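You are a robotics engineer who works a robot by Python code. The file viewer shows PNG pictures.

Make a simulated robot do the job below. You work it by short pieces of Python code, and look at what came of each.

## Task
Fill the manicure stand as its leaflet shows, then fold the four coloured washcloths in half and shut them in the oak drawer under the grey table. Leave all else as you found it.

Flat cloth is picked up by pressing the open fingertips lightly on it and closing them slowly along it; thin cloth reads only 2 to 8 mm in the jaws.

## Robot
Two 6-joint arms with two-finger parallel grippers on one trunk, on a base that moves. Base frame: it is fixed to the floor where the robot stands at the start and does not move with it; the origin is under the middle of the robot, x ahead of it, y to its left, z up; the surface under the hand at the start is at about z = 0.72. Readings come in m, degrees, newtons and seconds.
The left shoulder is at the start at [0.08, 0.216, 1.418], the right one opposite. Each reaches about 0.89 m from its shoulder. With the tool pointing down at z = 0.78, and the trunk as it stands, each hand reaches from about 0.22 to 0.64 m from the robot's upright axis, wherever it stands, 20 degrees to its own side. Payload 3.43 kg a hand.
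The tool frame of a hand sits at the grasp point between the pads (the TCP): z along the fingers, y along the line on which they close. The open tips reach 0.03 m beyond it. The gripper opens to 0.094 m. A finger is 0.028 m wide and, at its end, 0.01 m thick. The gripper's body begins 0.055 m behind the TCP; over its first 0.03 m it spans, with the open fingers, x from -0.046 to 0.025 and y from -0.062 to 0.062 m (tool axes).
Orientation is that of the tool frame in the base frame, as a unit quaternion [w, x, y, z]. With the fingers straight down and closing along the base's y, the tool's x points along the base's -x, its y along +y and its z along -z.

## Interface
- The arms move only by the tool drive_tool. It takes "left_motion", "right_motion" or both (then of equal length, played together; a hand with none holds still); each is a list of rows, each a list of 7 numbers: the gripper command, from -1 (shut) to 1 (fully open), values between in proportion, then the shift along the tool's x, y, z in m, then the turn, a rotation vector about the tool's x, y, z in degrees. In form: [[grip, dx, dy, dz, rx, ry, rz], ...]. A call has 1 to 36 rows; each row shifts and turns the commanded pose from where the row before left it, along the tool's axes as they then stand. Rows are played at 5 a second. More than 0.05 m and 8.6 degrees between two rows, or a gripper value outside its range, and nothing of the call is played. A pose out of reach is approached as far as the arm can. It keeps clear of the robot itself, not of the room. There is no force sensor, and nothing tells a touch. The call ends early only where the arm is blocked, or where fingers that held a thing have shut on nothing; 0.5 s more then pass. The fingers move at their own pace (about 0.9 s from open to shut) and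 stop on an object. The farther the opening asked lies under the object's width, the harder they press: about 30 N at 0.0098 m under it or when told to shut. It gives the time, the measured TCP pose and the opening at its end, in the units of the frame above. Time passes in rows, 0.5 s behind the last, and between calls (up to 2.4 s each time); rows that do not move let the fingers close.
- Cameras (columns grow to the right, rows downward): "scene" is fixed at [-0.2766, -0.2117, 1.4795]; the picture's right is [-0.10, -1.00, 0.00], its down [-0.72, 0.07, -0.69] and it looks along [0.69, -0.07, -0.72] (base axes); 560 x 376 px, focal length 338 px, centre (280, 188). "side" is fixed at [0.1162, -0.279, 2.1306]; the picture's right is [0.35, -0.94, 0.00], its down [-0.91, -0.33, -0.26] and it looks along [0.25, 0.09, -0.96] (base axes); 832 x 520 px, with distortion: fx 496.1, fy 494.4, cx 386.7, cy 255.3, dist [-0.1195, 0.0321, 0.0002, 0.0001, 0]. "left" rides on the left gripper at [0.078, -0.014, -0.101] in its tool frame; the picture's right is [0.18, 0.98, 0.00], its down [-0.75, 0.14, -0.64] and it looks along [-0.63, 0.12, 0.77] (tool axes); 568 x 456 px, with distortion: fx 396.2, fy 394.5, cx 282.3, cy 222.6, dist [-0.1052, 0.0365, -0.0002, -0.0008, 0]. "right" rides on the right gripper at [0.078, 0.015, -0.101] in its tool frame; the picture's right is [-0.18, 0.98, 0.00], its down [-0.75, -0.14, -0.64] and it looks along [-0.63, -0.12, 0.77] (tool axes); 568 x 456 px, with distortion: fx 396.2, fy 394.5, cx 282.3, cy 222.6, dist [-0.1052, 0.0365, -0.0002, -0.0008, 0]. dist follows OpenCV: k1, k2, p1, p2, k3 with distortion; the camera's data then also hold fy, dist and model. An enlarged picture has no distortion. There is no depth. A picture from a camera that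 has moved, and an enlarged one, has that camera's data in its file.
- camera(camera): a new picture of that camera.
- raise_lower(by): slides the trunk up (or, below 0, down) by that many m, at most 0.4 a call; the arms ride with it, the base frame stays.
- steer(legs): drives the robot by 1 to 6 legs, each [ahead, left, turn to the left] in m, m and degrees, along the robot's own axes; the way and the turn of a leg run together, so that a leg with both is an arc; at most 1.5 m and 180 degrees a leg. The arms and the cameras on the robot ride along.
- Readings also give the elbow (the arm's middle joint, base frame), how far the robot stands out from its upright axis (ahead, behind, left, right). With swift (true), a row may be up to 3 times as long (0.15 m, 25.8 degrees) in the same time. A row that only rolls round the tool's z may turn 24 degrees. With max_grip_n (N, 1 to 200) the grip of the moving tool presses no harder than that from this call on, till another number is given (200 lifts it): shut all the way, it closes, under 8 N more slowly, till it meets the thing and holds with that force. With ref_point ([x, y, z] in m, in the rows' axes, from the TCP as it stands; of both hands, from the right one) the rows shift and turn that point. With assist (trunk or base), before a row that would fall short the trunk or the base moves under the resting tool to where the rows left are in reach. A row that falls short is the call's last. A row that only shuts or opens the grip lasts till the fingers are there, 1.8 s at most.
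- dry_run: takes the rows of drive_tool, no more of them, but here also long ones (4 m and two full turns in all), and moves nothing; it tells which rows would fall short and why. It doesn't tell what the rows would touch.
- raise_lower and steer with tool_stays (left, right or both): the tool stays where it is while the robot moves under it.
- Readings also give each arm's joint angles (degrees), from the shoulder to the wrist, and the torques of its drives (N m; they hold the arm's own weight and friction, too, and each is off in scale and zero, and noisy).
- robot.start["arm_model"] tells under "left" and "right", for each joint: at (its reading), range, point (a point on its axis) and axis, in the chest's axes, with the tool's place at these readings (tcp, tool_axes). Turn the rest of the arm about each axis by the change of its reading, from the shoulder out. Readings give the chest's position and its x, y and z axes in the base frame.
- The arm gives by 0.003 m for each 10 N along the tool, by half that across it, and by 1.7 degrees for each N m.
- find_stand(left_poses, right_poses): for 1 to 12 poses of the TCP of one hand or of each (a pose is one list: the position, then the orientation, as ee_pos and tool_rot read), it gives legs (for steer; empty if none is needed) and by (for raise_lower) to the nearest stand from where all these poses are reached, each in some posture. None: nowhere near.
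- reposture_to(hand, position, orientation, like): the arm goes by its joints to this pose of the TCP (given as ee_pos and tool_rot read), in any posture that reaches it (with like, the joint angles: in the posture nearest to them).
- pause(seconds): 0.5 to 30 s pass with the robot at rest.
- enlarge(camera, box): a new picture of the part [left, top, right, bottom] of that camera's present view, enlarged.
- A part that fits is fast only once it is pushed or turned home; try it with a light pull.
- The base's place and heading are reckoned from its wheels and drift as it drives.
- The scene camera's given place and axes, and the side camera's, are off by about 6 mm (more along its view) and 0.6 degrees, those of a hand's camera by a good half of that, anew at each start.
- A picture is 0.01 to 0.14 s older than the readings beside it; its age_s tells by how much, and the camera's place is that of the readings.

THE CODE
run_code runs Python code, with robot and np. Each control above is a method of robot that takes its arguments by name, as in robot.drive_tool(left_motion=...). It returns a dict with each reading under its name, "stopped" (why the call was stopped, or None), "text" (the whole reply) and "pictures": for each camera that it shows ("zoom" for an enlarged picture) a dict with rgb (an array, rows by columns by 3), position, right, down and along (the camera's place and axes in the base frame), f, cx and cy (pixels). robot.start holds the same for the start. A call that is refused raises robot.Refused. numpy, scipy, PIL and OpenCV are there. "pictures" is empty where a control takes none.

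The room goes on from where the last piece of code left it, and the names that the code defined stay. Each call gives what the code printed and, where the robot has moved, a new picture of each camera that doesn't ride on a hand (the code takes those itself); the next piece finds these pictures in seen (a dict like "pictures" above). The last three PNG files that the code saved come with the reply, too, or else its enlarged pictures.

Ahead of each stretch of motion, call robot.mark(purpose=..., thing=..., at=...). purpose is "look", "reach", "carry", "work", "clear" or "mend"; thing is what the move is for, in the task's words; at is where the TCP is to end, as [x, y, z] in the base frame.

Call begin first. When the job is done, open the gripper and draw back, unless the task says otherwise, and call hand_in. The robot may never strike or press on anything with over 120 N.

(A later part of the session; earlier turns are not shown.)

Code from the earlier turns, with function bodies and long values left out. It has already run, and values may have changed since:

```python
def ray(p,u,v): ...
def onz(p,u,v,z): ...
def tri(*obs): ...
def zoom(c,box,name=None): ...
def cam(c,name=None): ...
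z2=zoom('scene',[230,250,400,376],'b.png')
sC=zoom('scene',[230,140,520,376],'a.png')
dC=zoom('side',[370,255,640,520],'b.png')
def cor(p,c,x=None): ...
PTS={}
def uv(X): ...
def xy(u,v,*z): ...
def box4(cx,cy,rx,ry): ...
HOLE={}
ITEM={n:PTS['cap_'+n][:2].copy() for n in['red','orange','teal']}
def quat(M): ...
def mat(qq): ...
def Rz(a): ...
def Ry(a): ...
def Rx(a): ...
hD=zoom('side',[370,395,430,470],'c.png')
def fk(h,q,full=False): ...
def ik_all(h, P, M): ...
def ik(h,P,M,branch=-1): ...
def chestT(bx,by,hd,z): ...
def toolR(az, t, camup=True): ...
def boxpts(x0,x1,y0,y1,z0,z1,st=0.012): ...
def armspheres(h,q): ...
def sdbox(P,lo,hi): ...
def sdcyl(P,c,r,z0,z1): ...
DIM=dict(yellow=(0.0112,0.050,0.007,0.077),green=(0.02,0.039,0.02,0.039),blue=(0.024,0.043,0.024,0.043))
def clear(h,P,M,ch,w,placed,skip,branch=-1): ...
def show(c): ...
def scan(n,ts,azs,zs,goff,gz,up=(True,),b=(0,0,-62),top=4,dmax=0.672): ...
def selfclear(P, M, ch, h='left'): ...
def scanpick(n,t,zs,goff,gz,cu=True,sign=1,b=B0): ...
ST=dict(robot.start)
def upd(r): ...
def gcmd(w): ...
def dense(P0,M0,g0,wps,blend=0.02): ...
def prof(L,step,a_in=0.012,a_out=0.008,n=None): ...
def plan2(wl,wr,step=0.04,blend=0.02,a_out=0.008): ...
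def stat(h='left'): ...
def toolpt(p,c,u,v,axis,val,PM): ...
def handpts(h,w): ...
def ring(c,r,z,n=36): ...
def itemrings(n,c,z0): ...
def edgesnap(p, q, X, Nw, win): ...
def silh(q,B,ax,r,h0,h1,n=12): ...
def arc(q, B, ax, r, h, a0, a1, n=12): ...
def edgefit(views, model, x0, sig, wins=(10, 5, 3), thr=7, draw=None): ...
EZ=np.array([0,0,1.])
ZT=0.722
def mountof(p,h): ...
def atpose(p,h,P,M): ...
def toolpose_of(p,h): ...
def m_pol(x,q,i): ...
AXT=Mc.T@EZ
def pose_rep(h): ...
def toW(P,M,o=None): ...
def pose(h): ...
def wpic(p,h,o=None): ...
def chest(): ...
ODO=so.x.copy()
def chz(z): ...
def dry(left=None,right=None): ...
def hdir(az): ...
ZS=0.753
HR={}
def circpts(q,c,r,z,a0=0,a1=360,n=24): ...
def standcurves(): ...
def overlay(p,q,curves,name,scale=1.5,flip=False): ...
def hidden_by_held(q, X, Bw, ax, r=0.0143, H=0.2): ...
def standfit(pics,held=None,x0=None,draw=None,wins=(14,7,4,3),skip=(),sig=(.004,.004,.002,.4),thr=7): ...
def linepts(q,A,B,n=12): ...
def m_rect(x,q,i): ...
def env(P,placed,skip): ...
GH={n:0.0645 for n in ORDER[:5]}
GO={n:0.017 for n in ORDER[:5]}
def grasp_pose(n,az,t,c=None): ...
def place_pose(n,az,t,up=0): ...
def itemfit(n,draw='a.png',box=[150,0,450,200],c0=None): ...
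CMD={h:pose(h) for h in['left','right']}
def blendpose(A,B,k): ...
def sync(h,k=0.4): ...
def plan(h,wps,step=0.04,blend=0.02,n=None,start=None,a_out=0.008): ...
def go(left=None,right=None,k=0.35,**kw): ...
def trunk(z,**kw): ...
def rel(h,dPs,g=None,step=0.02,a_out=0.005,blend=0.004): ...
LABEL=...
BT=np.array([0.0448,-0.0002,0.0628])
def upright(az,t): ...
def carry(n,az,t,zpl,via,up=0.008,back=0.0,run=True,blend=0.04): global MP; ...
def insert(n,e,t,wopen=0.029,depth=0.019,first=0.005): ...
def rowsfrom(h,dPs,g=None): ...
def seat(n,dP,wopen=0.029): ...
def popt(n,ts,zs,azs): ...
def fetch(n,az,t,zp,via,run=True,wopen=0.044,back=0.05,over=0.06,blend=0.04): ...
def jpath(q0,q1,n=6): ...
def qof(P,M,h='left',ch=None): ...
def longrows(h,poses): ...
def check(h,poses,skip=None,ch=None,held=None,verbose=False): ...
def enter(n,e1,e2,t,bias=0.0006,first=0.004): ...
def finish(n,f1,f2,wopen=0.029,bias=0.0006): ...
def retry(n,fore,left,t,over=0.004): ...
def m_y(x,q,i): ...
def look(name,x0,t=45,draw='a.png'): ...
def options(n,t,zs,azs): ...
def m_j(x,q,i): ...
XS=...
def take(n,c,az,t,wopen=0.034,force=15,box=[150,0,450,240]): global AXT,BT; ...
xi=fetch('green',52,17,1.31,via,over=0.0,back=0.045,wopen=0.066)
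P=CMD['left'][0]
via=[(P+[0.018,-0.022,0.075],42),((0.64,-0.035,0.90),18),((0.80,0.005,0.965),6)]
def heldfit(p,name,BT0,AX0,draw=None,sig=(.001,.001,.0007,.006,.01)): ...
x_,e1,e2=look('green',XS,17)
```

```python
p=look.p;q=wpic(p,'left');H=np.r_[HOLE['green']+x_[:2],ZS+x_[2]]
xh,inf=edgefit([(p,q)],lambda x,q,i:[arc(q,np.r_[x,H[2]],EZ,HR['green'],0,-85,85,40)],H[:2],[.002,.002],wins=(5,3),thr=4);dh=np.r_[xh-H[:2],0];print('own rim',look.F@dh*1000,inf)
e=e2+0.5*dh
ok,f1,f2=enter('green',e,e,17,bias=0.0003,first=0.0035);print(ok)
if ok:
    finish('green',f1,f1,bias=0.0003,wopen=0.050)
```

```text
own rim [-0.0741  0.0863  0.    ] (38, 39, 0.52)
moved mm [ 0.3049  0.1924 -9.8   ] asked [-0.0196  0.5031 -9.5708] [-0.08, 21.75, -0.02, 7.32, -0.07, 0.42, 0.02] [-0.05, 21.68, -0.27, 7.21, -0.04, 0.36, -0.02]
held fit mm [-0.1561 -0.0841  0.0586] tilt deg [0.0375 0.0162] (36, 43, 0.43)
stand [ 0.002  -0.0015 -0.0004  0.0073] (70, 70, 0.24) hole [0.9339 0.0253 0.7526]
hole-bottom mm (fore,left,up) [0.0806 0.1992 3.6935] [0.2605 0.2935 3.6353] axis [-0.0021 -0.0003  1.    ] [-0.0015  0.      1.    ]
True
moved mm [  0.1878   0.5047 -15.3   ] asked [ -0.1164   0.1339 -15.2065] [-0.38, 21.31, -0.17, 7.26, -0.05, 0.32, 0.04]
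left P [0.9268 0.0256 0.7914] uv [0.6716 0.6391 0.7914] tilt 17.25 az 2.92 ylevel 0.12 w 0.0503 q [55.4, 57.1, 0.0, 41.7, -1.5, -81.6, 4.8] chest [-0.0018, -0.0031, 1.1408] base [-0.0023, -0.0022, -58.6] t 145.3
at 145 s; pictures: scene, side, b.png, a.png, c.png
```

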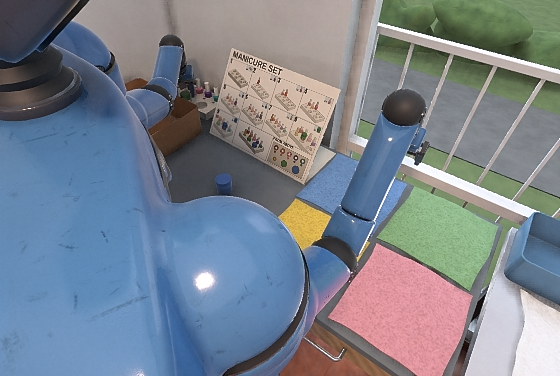

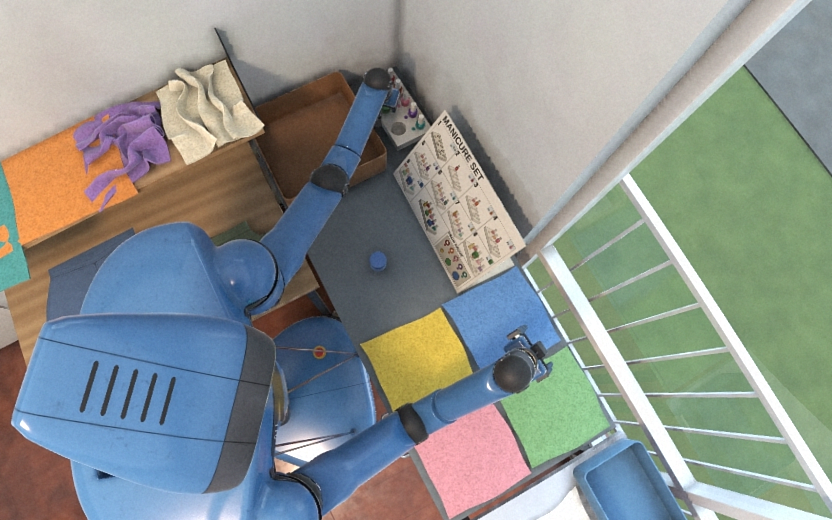

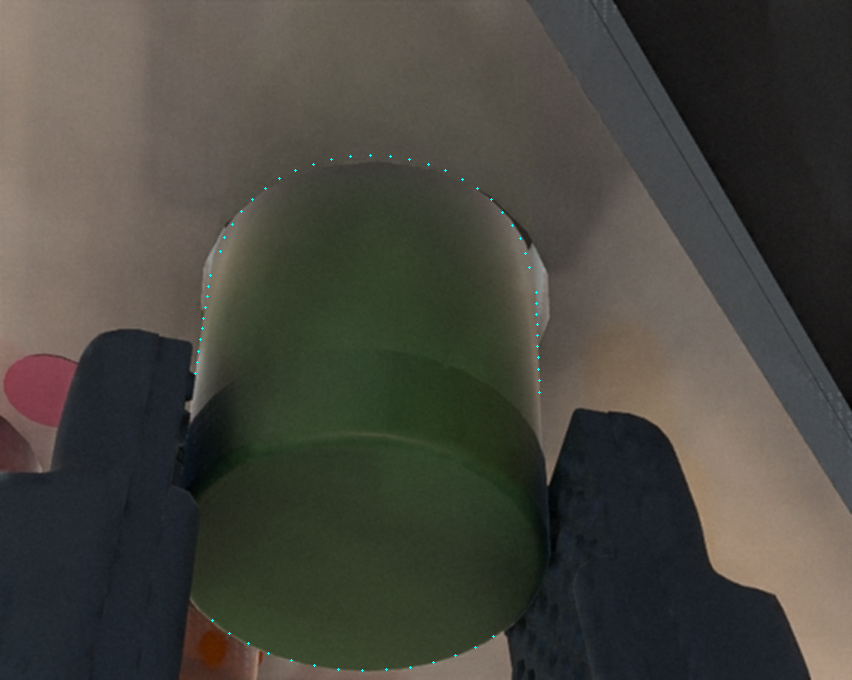

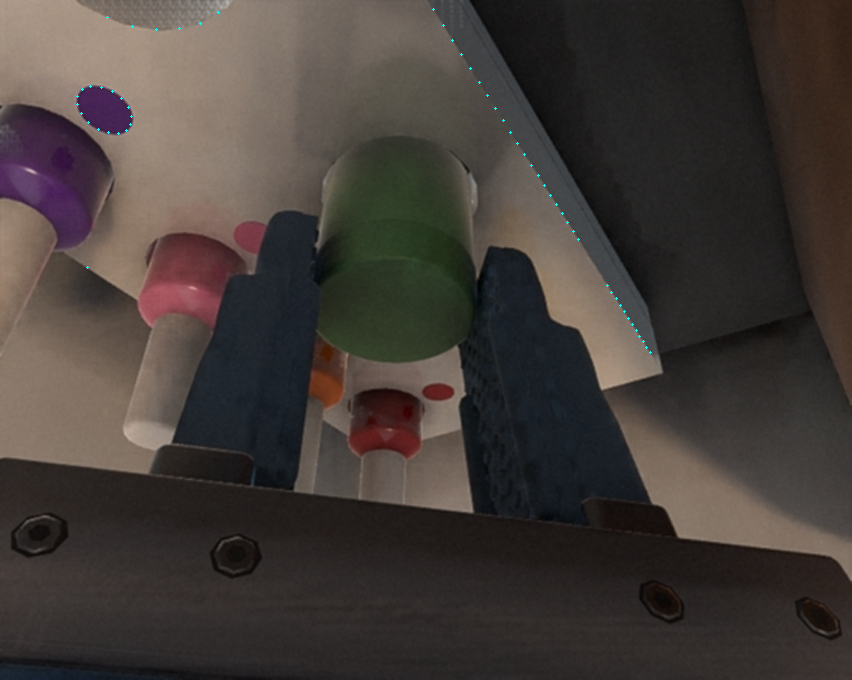

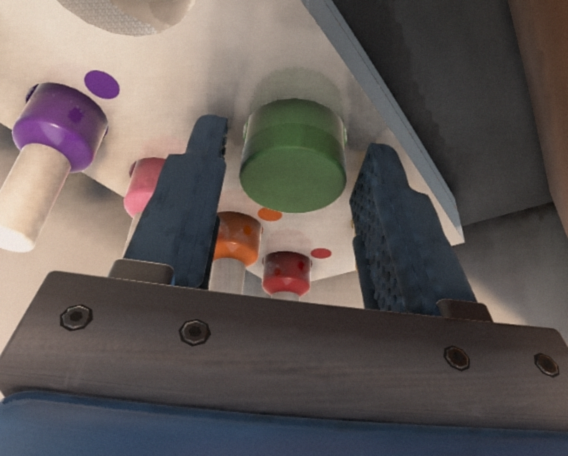

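```python
DIM['blue']=(0.0233,0.0455,0.0237,0.0455);GH['blue']=0.0395;GO['blue']=0.023;ITEM['blue']=PTS['top_blue'][:2]+[0.0,-0.002]
options('blue',18,[1.26,1.29],[-35,-20,-5,10]);popt('blue',[15,18],[1.24,1.27,1.29],[-30,-15,0])
```

```text
blue 18 1.26 -35 q=[ 19. -21.   0. 130.  -1. -91.   3.] D=0.357 hand 0.028 table arm 0.093 bench jm 17 pre: jm 10 chest 0.017
blue 18 1.26 -20 q=[ 14. -20.   0. 129.  -7. -93.  22.] D=0.360 hand 0.028 table arm 0.090 bench jm 18 pre: jm 10 chest 0.030
blue 18 1.26 -5 q=[ 11. -18.   0. 128. -12. -96.  39.] D=0.366 hand 0.028 table arm 0.087 bench jm 19 pre: jm 11 chest 0.042
blue 18 1.26 10 q=[   8.  -16.    0.  126.  -16. -101.   55.] D=0.375 hand 0.028 table arm 0.084 bench jm 14 pre: jm 6 chest 0.050
blue 18 1.29 -35 q=[ 19. -21.   0. 125.  -1. -86.   3.] D=0.381 hand 0.028 table arm 0.120 bench jm 22 pre: jm 14 chest 0.014
blue 18 1.29 -20 q=[ 14. -21.   0. 125.  -7. -87.  22.] D=0.383 hand 0.028 table arm 0.118 bench jm 22 pre: jm 15 chest 0.028
blue 18 1.29 -5 q=[ 11. -19.   0. 123. -12. -91.  40.] D=0.389 hand 0.028 table arm 0.114 bench jm 24 pre: jm 16 chest 0.040
blue 18 1.29 10 q=[  8. -17.   0. 122. -16. -95.  57.] D=0.398 hand 0.028 table arm 0.111 bench jm 20 pre: jm 12 chest 0.049
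place blue 15 1.24 -30 q=[ 52.  47.   0.  45.   6. -78. -25.] D=0.657 hand 0.010 stand arm 0.046 tub jm 37
place blue 15 1.24 -15 q=[ 51.  46.   0.  47.   2. -78.  -9.] D=0.653 hand 0.010 stand arm 0.048 tub jm 37
place blue 15 1.24 0 q=[ 49.  46.   0.  47.  -2. -78.   8.] D=0.653 hand 0.010 stand arm 0.050 tub jm 37
place blue 15 1.27 -30 q=[ 52.  48.   0.  37.   7. -72. -26.] D=0.669 hand 0.010 stand arm 0.046 tub jm 35
place blue 15 1.27 -15 q=[ 51.  47.   0.  40.   2. -72.  -9.] D=0.665 hand 0.010 stand arm 0.048 tub jm 38
place blue 15 1.27 0 q=[ 49.  47.   0.  40.  -2. -72.   8.] D=0.665 hand 0.010 stand arm 0.050 tub jm 38
place blue 18 1.24 -30 q=[ 53.  44.   0.  50.   8. -78. -26.] D=0.649 hand 0.009 stand arm 0.041 tub jm 37
place blue 18 1.24 -15 q=[ 51.  43.   0.  52.   3. -77.  -9.] D=0.644 hand 0.009 stand arm 0.043 tub jm 38
place blue 18 1.24 0 q=[ 49.  43.   0.  52.  -3. -77.   8.] D=0.644 hand 0.009 stand arm 0.046 tub jm 38
place blue 18 1.27 -30 q=[ 53.  45.   0.  43.   8. -71. -27.] D=0.661 hand 0.009 stand arm 0.041 tub jm 41
place blue 18 1.27 -15 q=[ 51.  43.   0.  46.   3. -71.  -9.] D=0.656 hand 0.009 stand arm 0.043 tub jm 44
place blue 18 1.27 0 q=[ 49.  43.   0.  46.  -3. -71.   9.] D=0.656 hand 0.009 stand arm 0.046 tub jm 44
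place blue 18 1.29 -30 q=[ 53.  46.   0.  36.   8. -67. -28.] D=0.669 hand 0.009 stand arm 0.041 tub jm 34
place blue 18 1.29 -15 q=[ 51.  45.   0.  40.   3. -67.  -9.] D=0.665 hand 0.009 stand arm 0.043 tub jm 38
place blue 18 1.29 0 q=[ 49.  45.   0.  40.  -3. -67.   9.] D=0.665 hand 0.009 stand arm 0.046 tub jm 38
at 145 s; pictures: none, as the robot has not moved
```

```python
via=[((0.76,-0.01,0.925),0,20),((0.55,-0.115,0.875),-10,19)]
fetch('blue',-12,18,1.28,via,over=0.0,back=0.047,run=False,wopen=0.074)
xi=fetch('blue',-12,18,1.28,via,over=0.0,back=0.047,wopen=0.074);cam('left','b.png')
bz=zoom('left',[190,20,400,190]);qb=wpic(bz,'left')
xb,inf=edgefit([(bz,qb)],m_j,[*xi[:2],0.0233,0.0237,0.0455],[.003,.003,.001,.001,.003],wins=(12,6,3),draw='c.png',thr=5);print(xb,inf)
```

```text
left 18 rows {'hand': (0.034, 'blue', 16), 'arm': (0.105, 'bench', 11), 'jm': (7, 9), 'held': (9,)} Dmax 0.653 end q [ 10. -20.   0. 134. -10. -99.  32.]
   chest margin 0.031 row 14
left 18 rows {'hand': (0.034, 'blue', 16), 'arm': (0.105, 'bench', 11), 'jm': (7, 9), 'held': (9,)} Dmax 0.653 end q [ 10. -20.   0. 134. -10. -99.  32.]
   chest margin 0.031 row 14
left P [ 0.4313 -0.1277  0.8288] uv [0.406  0.1936 0.8288] tilt 18.20 az -11.76 ylevel -0.10 w 0.0745 q [10.0, -19.9, 0.0, 134.2, -10.6, -99.1, 32.6] chest [-0.0021, -0.0031, 1.2803] base [-0.0023, -0.0022, -58.6] t 151.4
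[ 0.4311 -0.1269  0.8281]
blue at [ 0.4527 -0.1306  0.0007] shift mm [0.4127 0.7285] (52, 54, 0.5)
[ 0.4525 -0.1306  0.0232  0.0235  0.0461] (64, 67, 0.4)
at 151 s; pictures: scene, side, a.png, b.png, c.png
```

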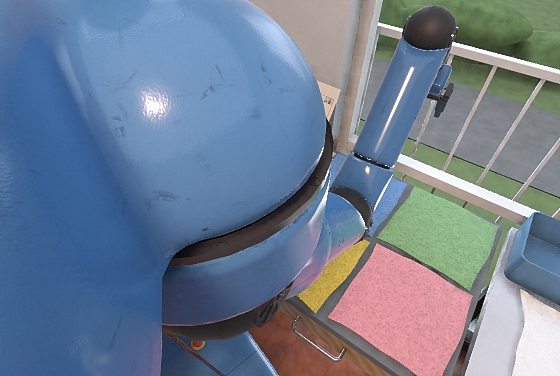

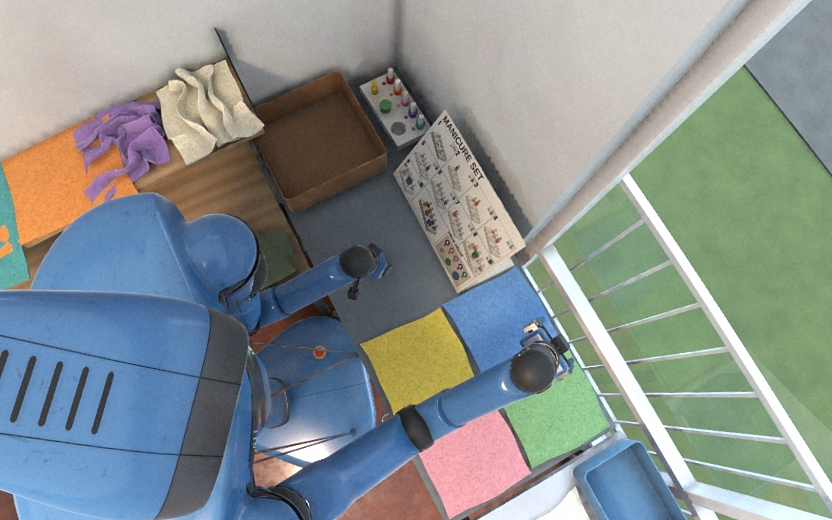

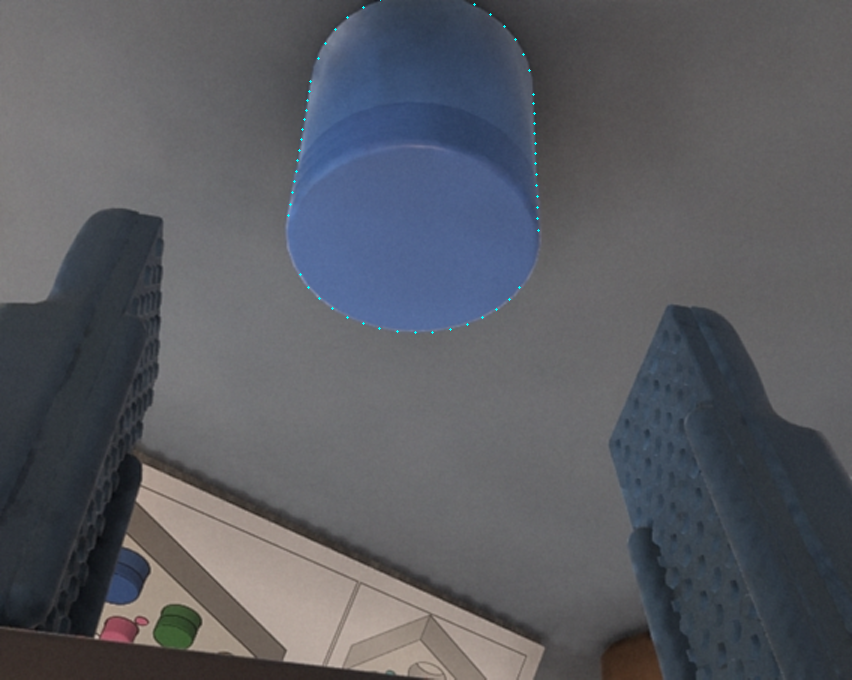

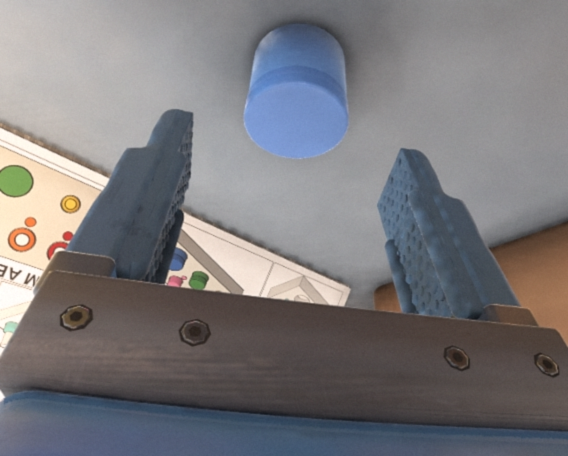

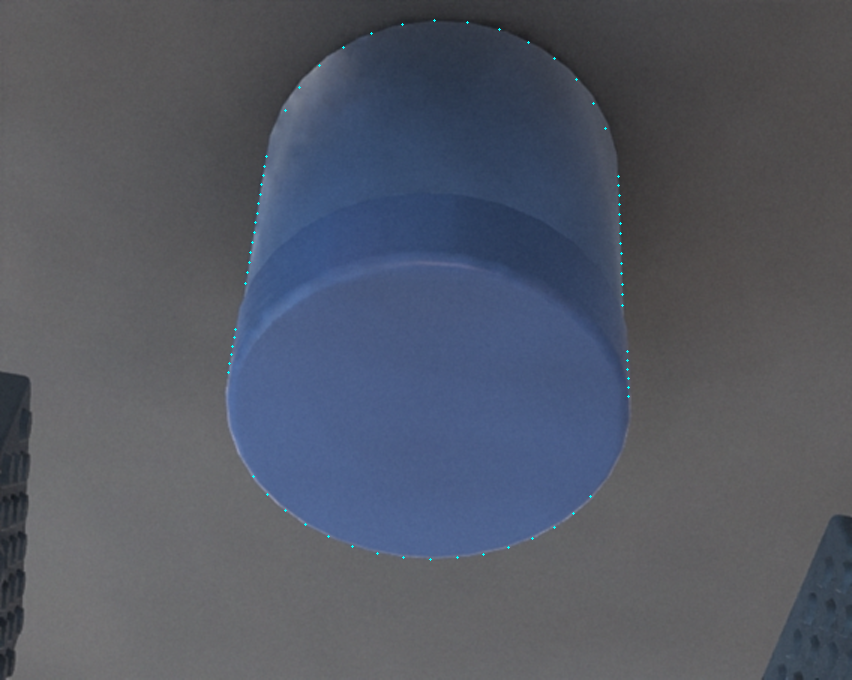

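```python
DIM['blue']=(0.0232,0.0461,0.0235,0.0461)
take('blue',xb,-12,18,wopen=0.066,box=[160,45,440,270])
P=CMD['left'][0]
via=[(P+[0.025,-0.005,0.065],-12),((0.64,-0.09,0.915),-10),((0.79,-0.03,0.92),-12),(tuple(place_pose('blue',-12,18)[0]+[-0.008,0,0.10]),-12)]
carry('blue',-12,18,1.28,via,run=False,up=0.005,blend=0.03)
```

```text
left 5 rows {'hand': (0.028, 'table', 4), 'arm': (0.107, 'bench', 3), 'jm': (14, 0), 'held': (9,)} Dmax 0.378 end q [ 12. -20.   0. 126. -10. -91.  31.]
   chest margin 0.032 row 4
left P [ 0.4461 -0.1301  0.7848] uv [0.4186 0.2018 0.7848] tilt 18.08 az -11.76 ylevel -0.12 w 0.0663 q [12.4, -19.6, 0.0, 125.9, -9.7, -90.9, 31.7] chest [-0.002, -0.0031, 1.2803] base [-0.0024, -0.0022, -58.6] t 152.7
[ 0.4456 -0.1291  0.7834]
blue at [ 0.4529 -0.1306 -0.0006] shift mm [ 0.3741 -0.0049] (43, 50, 0.58)
grip 0.0462
BT [0.0129 0.0007 0.0621] [-0.3101  0.     -0.9507]
left 19 rows {'hand': (0.035, 'stand', 18), 'arm': (0.067, 'tub', 18), 'jm': (3, 7), 'held': (0.02, 'tub', 12)} Dmax 0.649 end q [ 51.  43.   0.  49.   2. -74.  -6.]
   chest margin 0.032 row 0
end q=[ 51.  44.   0.  43.   2. -69.  -6.] D=0.659 hand 0.011 stand arm 0.045 tub jm 41
at 154 s; pictures: scene, side, a.png, b.png
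```

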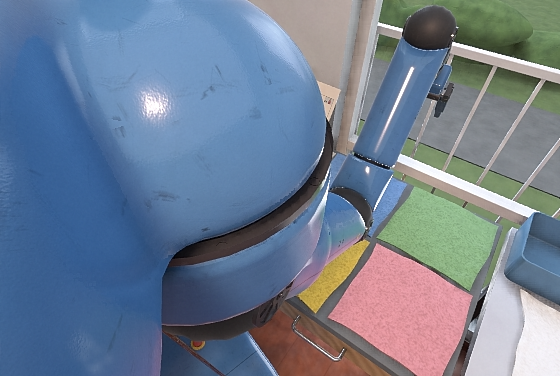

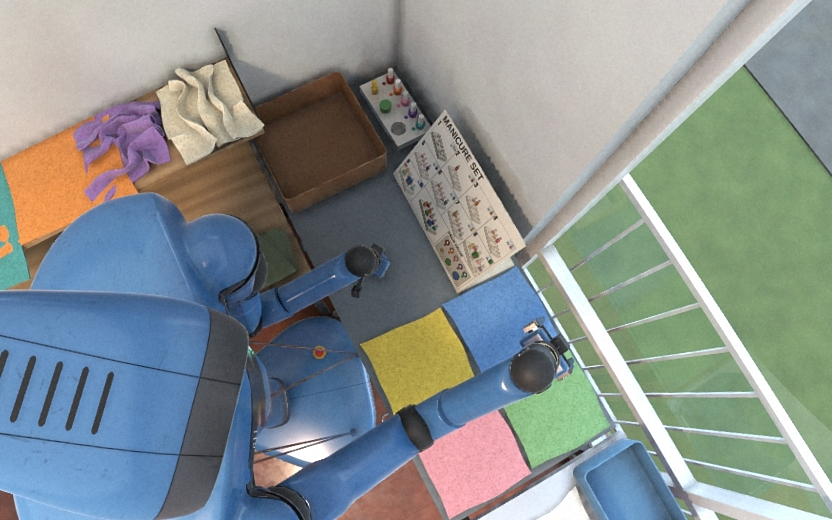

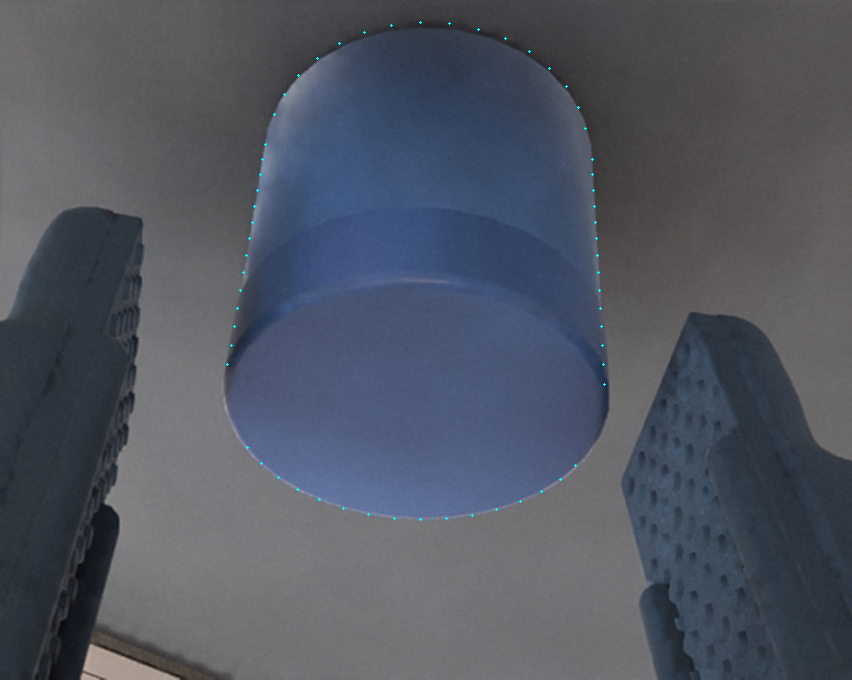

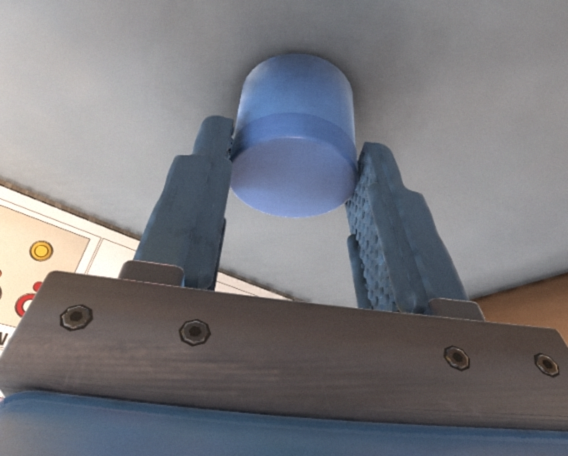

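```python
via=[(P+[0.025,-0.005,0.06],-12),((0.65,-0.095,0.895),-10),((0.75,-0.045,0.925),-11),(tuple(place_pose('blue',-12,18)[0]+[-0.008,0,0.115]),-12)]
carry('blue',-12,18,1.28,via,up=0.005,blend=0.03,back=0.0002)
x_,e1,e2=look('blue',XS,18)
p=look.p;q=wpic(p,'left');H=np.r_[HOLE['blue']+x_[:2],ZS+x_[2]]
xh,inf=edgefit([(p,q)],lambda x,q,i:[arc(q,np.r_[x,H[2]],EZ,HR['blue'],0,-85,85,40)],H[:2],[.002,.002],wins=(5,3),thr=4);dh=np.r_[xh-H[:2],0];print('own rim',look.F@dh*1000,inf)
```

```text
left 19 rows {'hand': (0.035, 'stand', 18), 'arm': (0.067, 'tub', 18), 'jm': (7, 8), 'held': (0.019, 'tub', 9)} Dmax 0.649 end q [ 51.  43.   0.  49.   2. -74.  -6.]
   chest margin 0.032 row 0
end q=[ 51.  44.   0.  43.   2. -69.  -6.] D=0.659 hand 0.011 stand arm 0.045 tub jm 41
left P [ 0.8729 -0.0365  0.82  ] uv [0.6731 0.557  0.82  ] tilt 17.82 az -11.94 ylevel 0.23 w 0.0462 q [50.7, 43.0, 0.0, 49.3, 1.5, -74.4, -5.5] chest [-0.0017, -0.0031, 1.2803] base [-0.0023, -0.0022, -58.6] t 158.4
[ 0.8729 -0.0365  0.821 ]
held fit mm [ 0.7153 -0.1239  0.8631] tilt deg [0.0505 0.0133] (34, 40, 0.45)
stand [-0.0003 -0.0036 -0.0004  0.0019] (118, 122, 0.23) hole [ 0.8771 -0.0405  0.7526]
hole-bottom mm (fore,left,up) [-1.3446 -2.786  -4.309 ] [-2.0304 -2.6507 -5.1675] axis [ 0.0055 -0.0038  1.    ] [ 0.0064 -0.0038  1.    ]
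own rim [0.7094 0.6769 0.    ] (8, 11, 0.57)
at 158 s; pictures: scene, side, b.png, a.png
```

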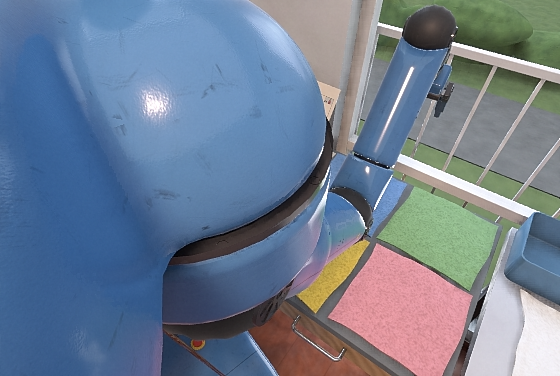

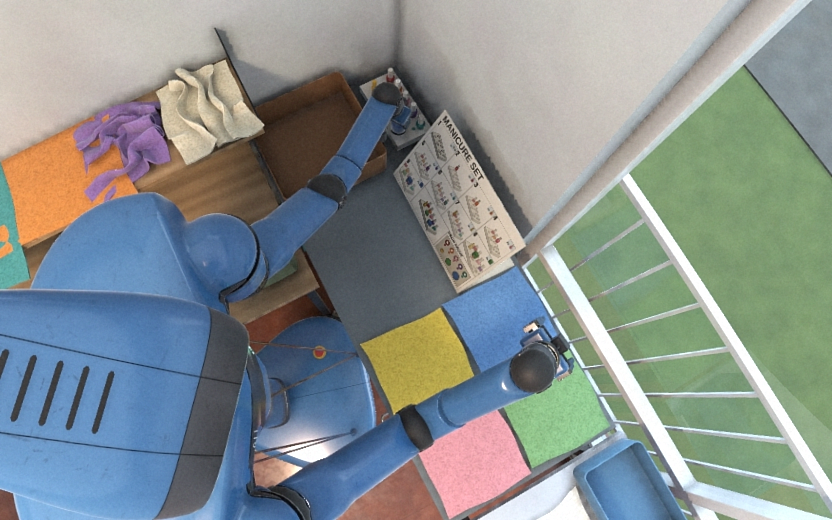

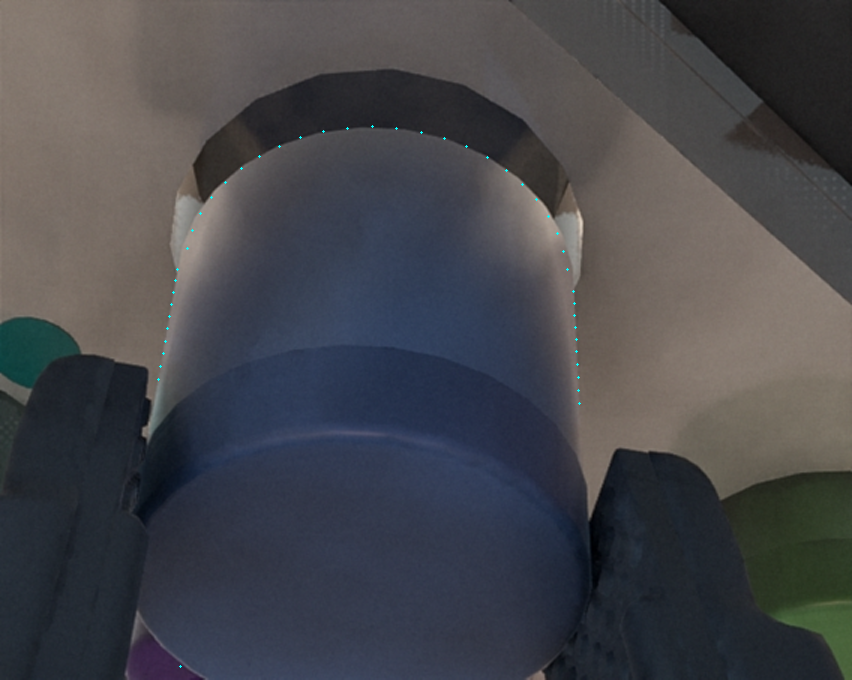

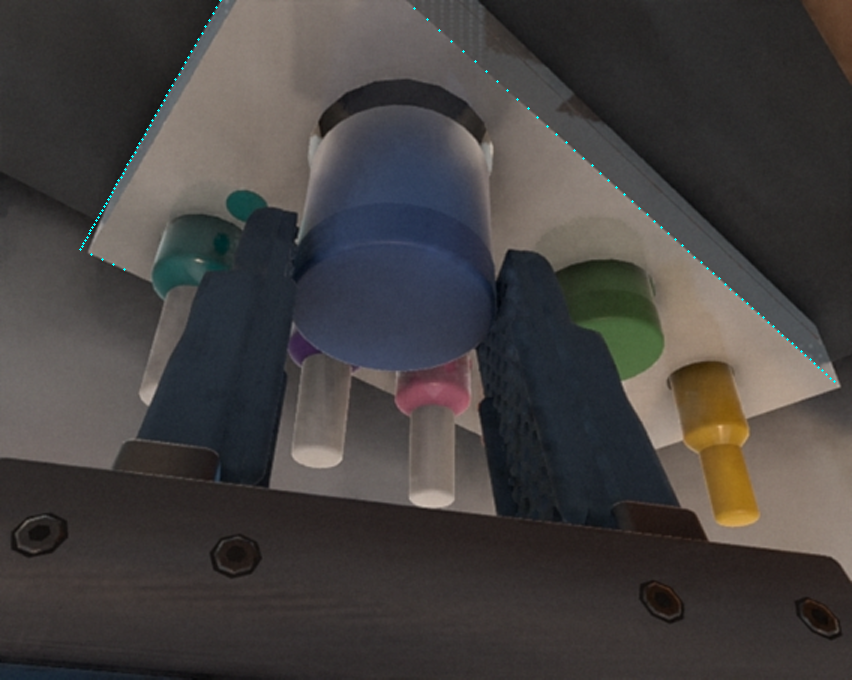

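```python
p2=zoom('left',[180,25,420,225]);q=wpic(p2,'left')
b,a=heldfit(p2,'blue',BT,AXT,'b.png')
p1=zoom('left',[60,0,560,400])
x_,inf,hole=standfit([p1,p2],(BT,AXT,DIM['blue'][0]),x0=np.array([0.002,-0.0015,-0.0004,0.02]),draw='a.png',sig=(.002,.002,.0005,.1),wins=(3,2.5));print(x_,inf)
H=np.r_[HOLE['blue']+[0.002,-0.0015],0.7526]
xh,inf=edgefit([(p2,q)],lambda x,q,i:[arc(q,np.r_[x,H[2]],EZ,HR['blue'],0,-85,85,40)],H[:2],[.002,.002],wins=(8,5,3),thr=4,draw='c.png');print(xh,H,hole('blue'),inf)
Pc,Mc=toW(*toolpose_of(p2,'left'));F=look.F
for Hh in [np.r_[xh,H[2]],hole('blue')]: print(F@(Hh-Pc-Mc@BT)*1000,F@(Hh-Pc-Mc@b)*1000)
```

```text
held fit mm [ 2.8773 -0.1083  0.1339] tilt deg [4.1719 0.0143] (50, 54, 0.51)
[ 0.0013 -0.0017 -0.0004 -0.0181] (128, 130, 0.22)
[ 0.8788 -0.0384] [ 0.8795 -0.0384  0.7526] [ 0.8788 -0.0386  0.7526] (37, 38, 0.46)
[-0.1178 -0.3593 -4.2972] [-0.1281 -0.2406 -4.535 ]
[-0.1458 -0.5239 -4.2825] [-0.1561 -0.4051 -4.5203]
at 158 s; pictures: b.png, a.png, c.png
```

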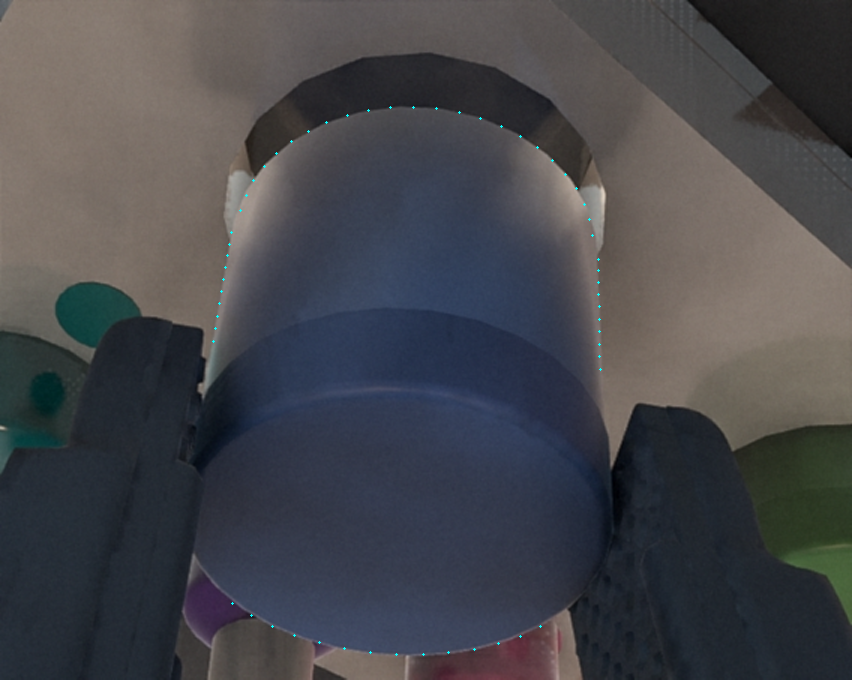

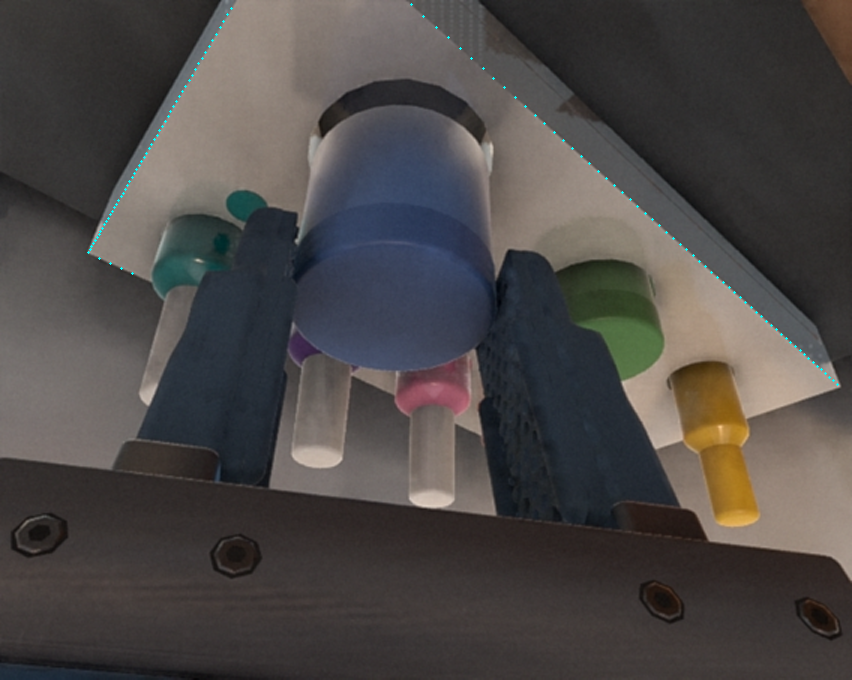

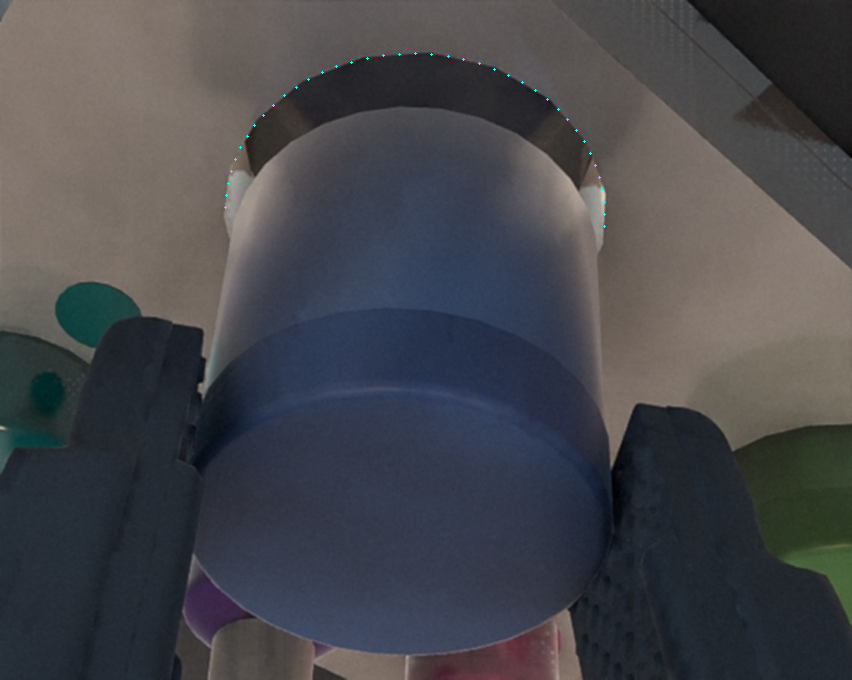

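```python
pn=cam('left','a.png');q=cor(pn,'left');Pc_,Mc_=toolpose_of(pn,'left')
def jarcurves(B,ax):
    return [arc(q,B,ax,0.0226,0.0006,-90,90,20)[0],arc(q,B,ax,0.0227,0.0459,0,360,40)[0]]
overlay(pn,q,jarcurves(Pc_+Mc_@BT,Mc_@AXT),'a.png');overlay(pn,q,jarcurves(Pc_+Mc_@b,Mc_@a),'b.png')
print(BT,b,AXT,a)
```

```text
[ 0.0129 -0.0005  0.0621] [ 0.0128 -0.0006  0.0618] [-0.3101  0.     -0.9507] [-0.3783  0.0002 -0.9257]
at 158 s; pictures: a.png, b.png
```

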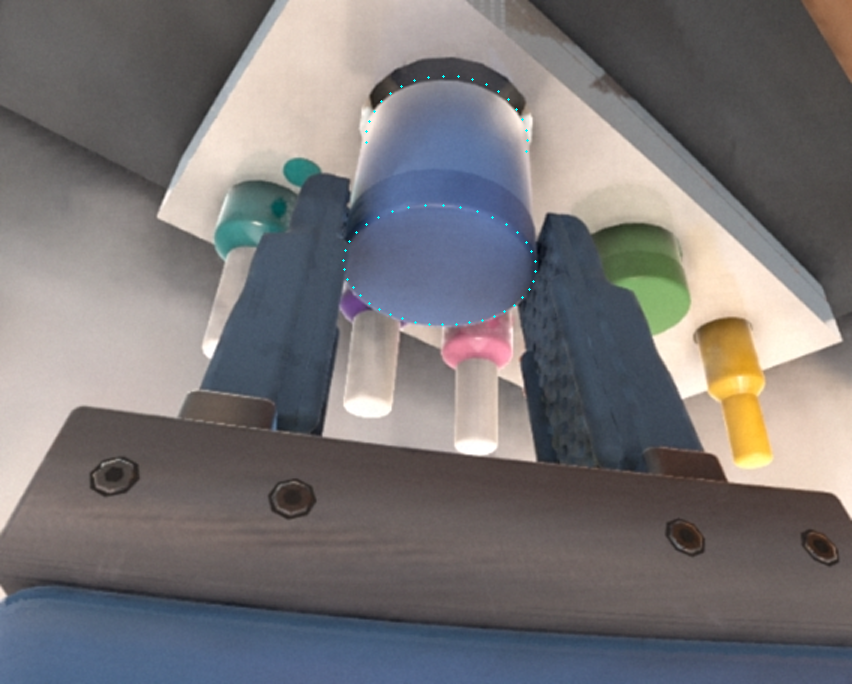

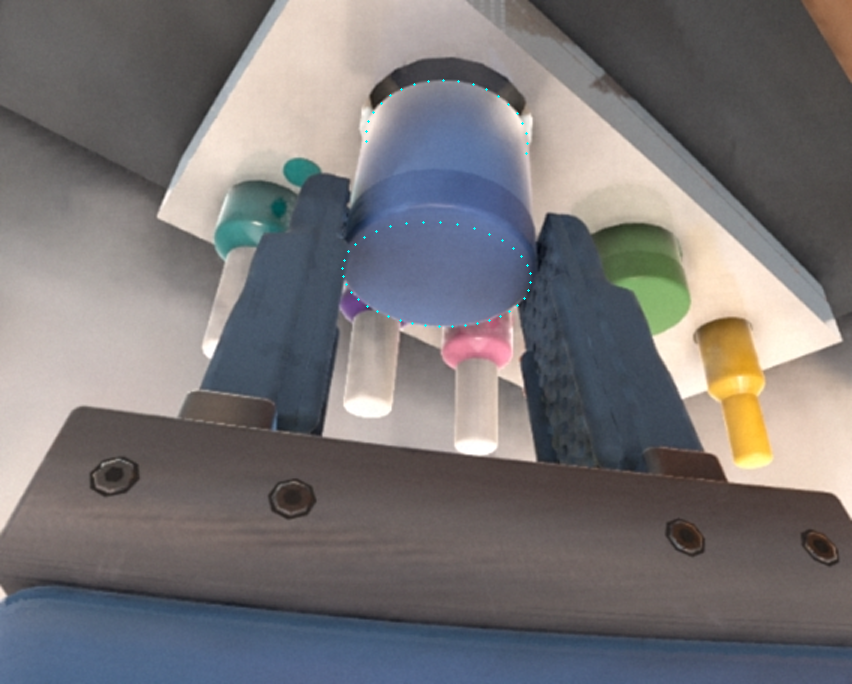

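```python
P0=pose('left')[0];dv=F.T@np.array([-0.0002,-0.0004,0])
rows=rowsfrom('left',[dv+[0,0,-0.002],[0,0,-0.0032],[0,0,-0.0032]])
robot.mark(purpose='carry',thing=LABEL['blue'],at=(P0+dv-[0,0,0.0235]).tolist())
go(rows,k=0);mv=pose('left')[0]-P0;print(F@mv*1000,ST['left_joint torques'])
zoom('left',[180,25,420,225],'a.png')
if mv[2]<-0.0068:
    seat('blue',np.array([0,0,-(0.0237+mv[2])]),wopen=0.058)
```

```text
[-0.3942 -0.5046 -8.3   ] [0.45, 19.68, -0.28, 7.16, 0.15, 0.51, -0.08]
moved mm [  0.1902   0.4048 -15.3   ] asked [  0.    0.  -15.4] [-0.08, 19.83, -0.2, 6.8, 0.23, 0.75, -0.06]
left P [ 0.8728 -0.038   0.796 ] uv [0.674  0.5558 0.796 ] tilt 17.76 az -11.90 ylevel -0.25 w 0.0581 q [50.7, 43.8, 0.0, 43.3, 2.0, -69.3, -5.7] chest [-0.0018, -0.0034, 1.2803] base [-0.0023, -0.0022, -58.6] t 160.9
at 161 s; pictures: scene, side, a.png, c.png
```

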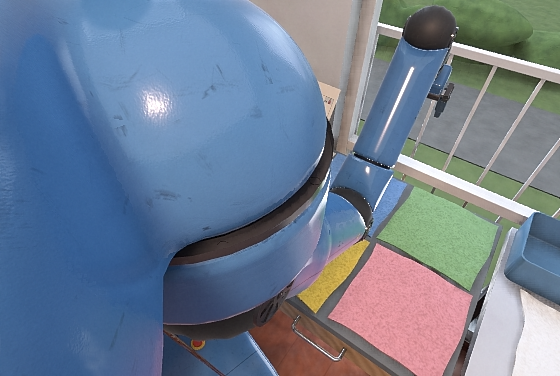

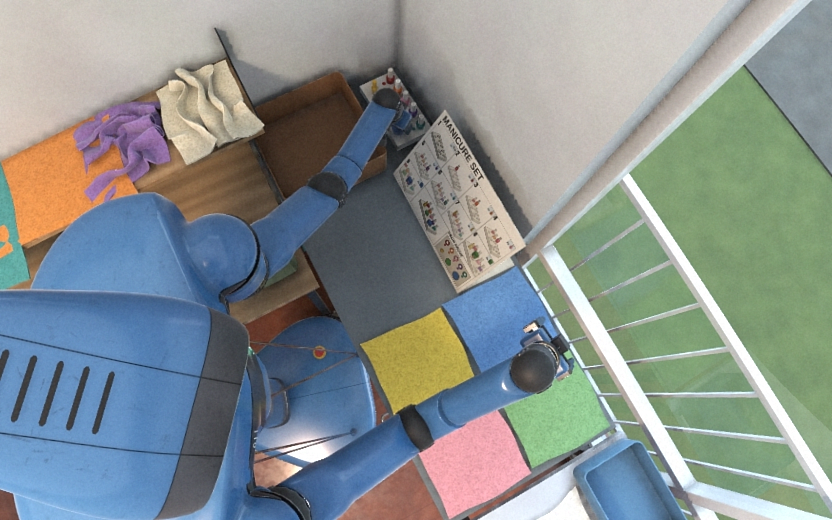

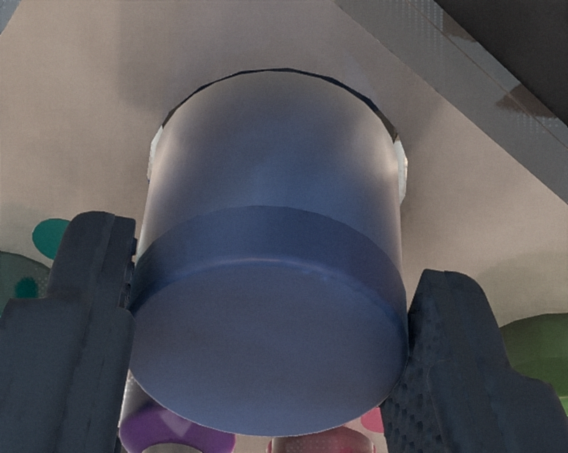

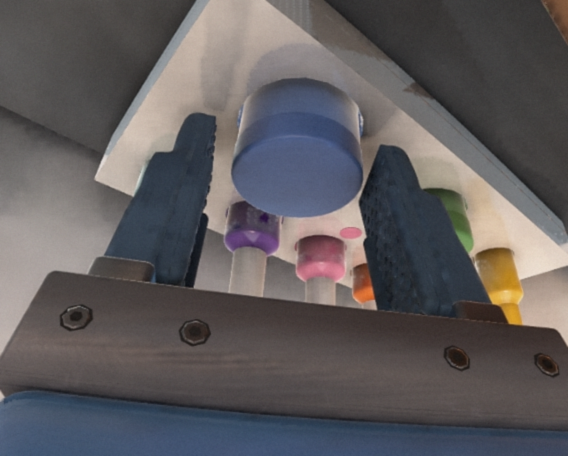

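```python
qs=cor(z2,'scene');qh=cor(hD,'side')
# bar axis from two planes
def plane(q,a,b):
    o,d1=ray(q,*a);_,d2=ray(q,*b);n=np.cross(d1,d2);return n/np.linalg.norm(n),o
n1,o1=plane(qs,(225,242),(330,321));n2,o2=plane(qh,(305,185),(412,400))
for v in[-0.2,-0.3]:
    A=np.array([n1,n2,xy(0,1,0)]);X=np.linalg.solve(A,[n1@o1,n2@o2,v]);print('bar',uv(X))
ZB=X[2]
for a in[(233,198),(368,295),(214,233),(346,329)]: print('handle pt',uv(onz(qs,*a,ZB)))
def onu(q,a,u):
    o,d=ray(q,*a);e=xy(1,0,0);return o+d*(u-o@e)/(d@e)
up=uv(onz(qs,233,198,ZB))[0]
for a in[(107,130),(104,92),(480,376),(440,345)]: print('panel',uv(onu(qs,a,up)))
for a in[(0,5),(555,375)]: print('edge top',uv(onz(qs,*a,ZT)))
for a in[(0,24),(520,375)]: print('edge bottom',uv(onu(qs,a,0.241)))
for n in PTS:
    if n.startswith('c_'): print(n,uv(PTS[n]))
qc=cor(sC,'scene');qe=cor(dC,'side')
for n,a,b in[('blue tub rim corner far',(534,116),(668,360)),('white table corner',(500,140),(628,338)),('blue tub near-left',(487,205),(543,405))]:
    X,e=tri((qc,*a),(qe,*b));print(n,uv(X),e)
print('table FR',uv(onz(qe,620,326,ZT)),'NR',uv(onz(qe,303,515,ZT)))
print('leaflet base right',uv(onz(qe,318,70,ZT)),uv(onz(qe,424,18,ZT)))
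sR=zoom('scene',[330,0,560,260],'a.png');dR=zoom('side',[500,150,832,520],'b.png');dK=zoom('side',[0,200,420,520],'c.png')
```

```text
bar [ 0.2262 -0.2     0.6417]
bar [ 0.2263 -0.3     0.6376]
handle pt [ 0.2619 -0.1843  0.6376]
handle pt [ 0.2612 -0.3146  0.6376]
handle pt [ 0.2281 -0.1881  0.6376]
handle pt [ 0.2287 -0.313   0.6376]
panel [ 0.2619 -0.0449  0.5931]
panel [ 0.2619 -0.0448  0.6657]
panel [ 0.2619 -0.4116  0.6333]
panel [ 0.2619 -0.3772  0.6377]
edge top [0.2502 0.0604 0.722 ]
edge top [ 0.2596 -0.4458  0.722 ]
edge bottom [0.241  0.0538 0.7092]
edge bottom [ 0.241  -0.4253  0.7327]
c_blue_FL [0.7766 0.0122 0.7267]
c_blue_FR [ 0.7798 -0.2382  0.7268]
c_blue_NL [0.528  0.0143 0.7269]
c_blue_NR [ 0.5296 -0.2367  0.7272]
c_green_FL [ 0.7872 -0.2592  0.7267]
c_green_FR [ 0.7776 -0.5074  0.7271]
c_green_NL [ 0.535  -0.2473  0.7267]
c_green_NR [ 0.5275 -0.4968  0.7269]
c_pink_FL [ 0.5175 -0.2572  0.7266]
c_pink_FR [ 0.5185 -0.5043  0.7267]
c_pink_NL [ 0.2669 -0.2542  0.7269]
c_yel_FL [0.5183 0.0066 0.7265]
c_yel_FR [ 0.5096 -0.2412  0.7267]
c_yel_NR [ 0.2587 -0.228   0.7268]
blue tub rim corner far [ 0.7949 -0.5589  0.8044] [0.0021, 0.0021]
white table corner [ 0.7918 -0.538   0.7279] [0.0035, 0.0035]
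blue tub near-left [ 0.6279 -0.5481  0.7413] [0.0003, 0.0003]
table FR [ 0.7927 -0.517   0.722 ] NR [ 0.2576 -0.5176  0.722 ]
leaflet base right [0.5901 0.0195 0.722 ] [0.783  0.0143 0.722 ]
at 161 s; pictures: a.png, b.png, c.png
```

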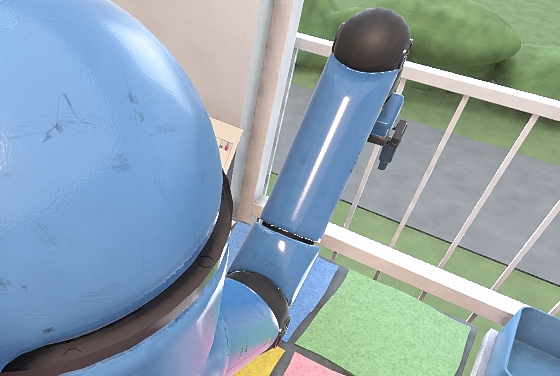

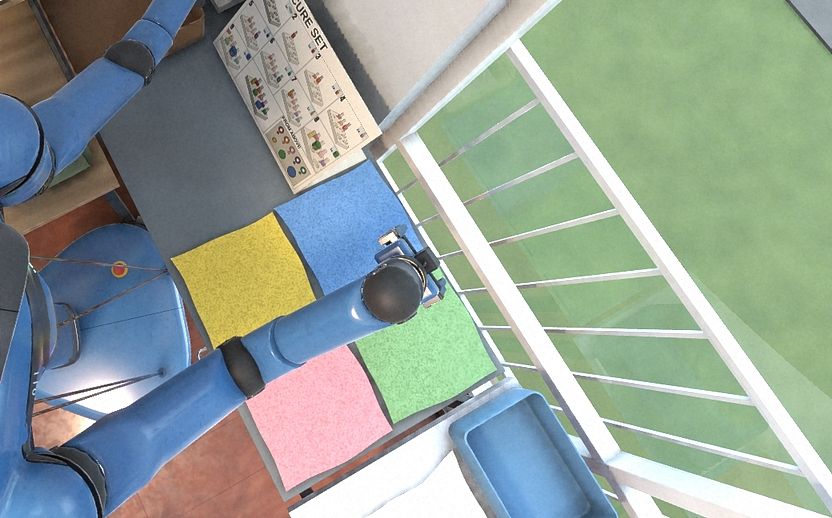

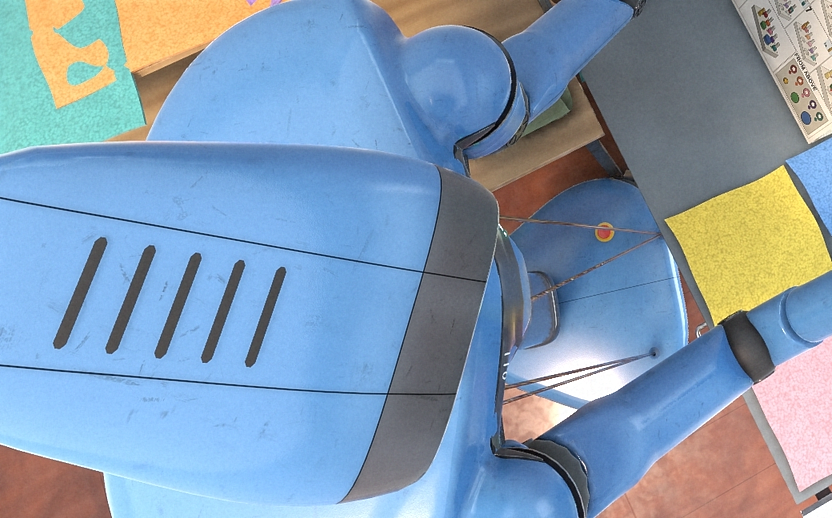

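```python
def toRep(P,M):
    Rw=Rz(-ODO[2]);return Rw@(P-[ODO[0],ODO[1],0]),Rw@M
def probe(u,v,hd=-42,z=1.25):
    o=xy(u,v,z);Rc=Rz(hd);L={'left':[],'right':[]}
    for h in L:
        for j1 in[-15,45,100]:
            P,M=fk(h,[j1,55,0,48,0,-100,0]);P,M=toRep(o+Rc@P,Rc@M);L[h].append([*map(float,P),*map(float,quat(M))])
    r=robot.find_stand(left_poses=L['left'],right_poses=L['right'])
    if r['legs'] is None: return None
    x,y,h=ST['robot x, y, heading'];p=np.array([x,y,0.])
    for a,l,t in r['legs']: p=p+Rz(h+t/2)@[a,l,0];h+=t
    p=toW(p,np.eye(3))[0];return uv(p)[:2].round(3),round(h+ODO[2],1),r['by']
for u in[0.1,0.0,-0.1,-0.2,-0.3]:
    print(u,[probe(u,v) for v in[-0.08,-0.16,-0.24,-0.32]])
```

```text
0.1 [None, None, None, None]
0.0 [None, None, (array([ 0.014, -0.241]), np.float64(-42.2), -0.1), (array([-0.006, -0.314]), np.float64(-42.2), -0.1)]
-0.1 [None, None, None, None]
-0.2 [None, None, None, None]
-0.3 [None, (array([-0.276, -0.163]), np.float64(-42.2), -0.1), (array([-0.295, -0.235]), np.float64(-42.2), -0.1), None]
at 161 s; pictures: scene, side
```

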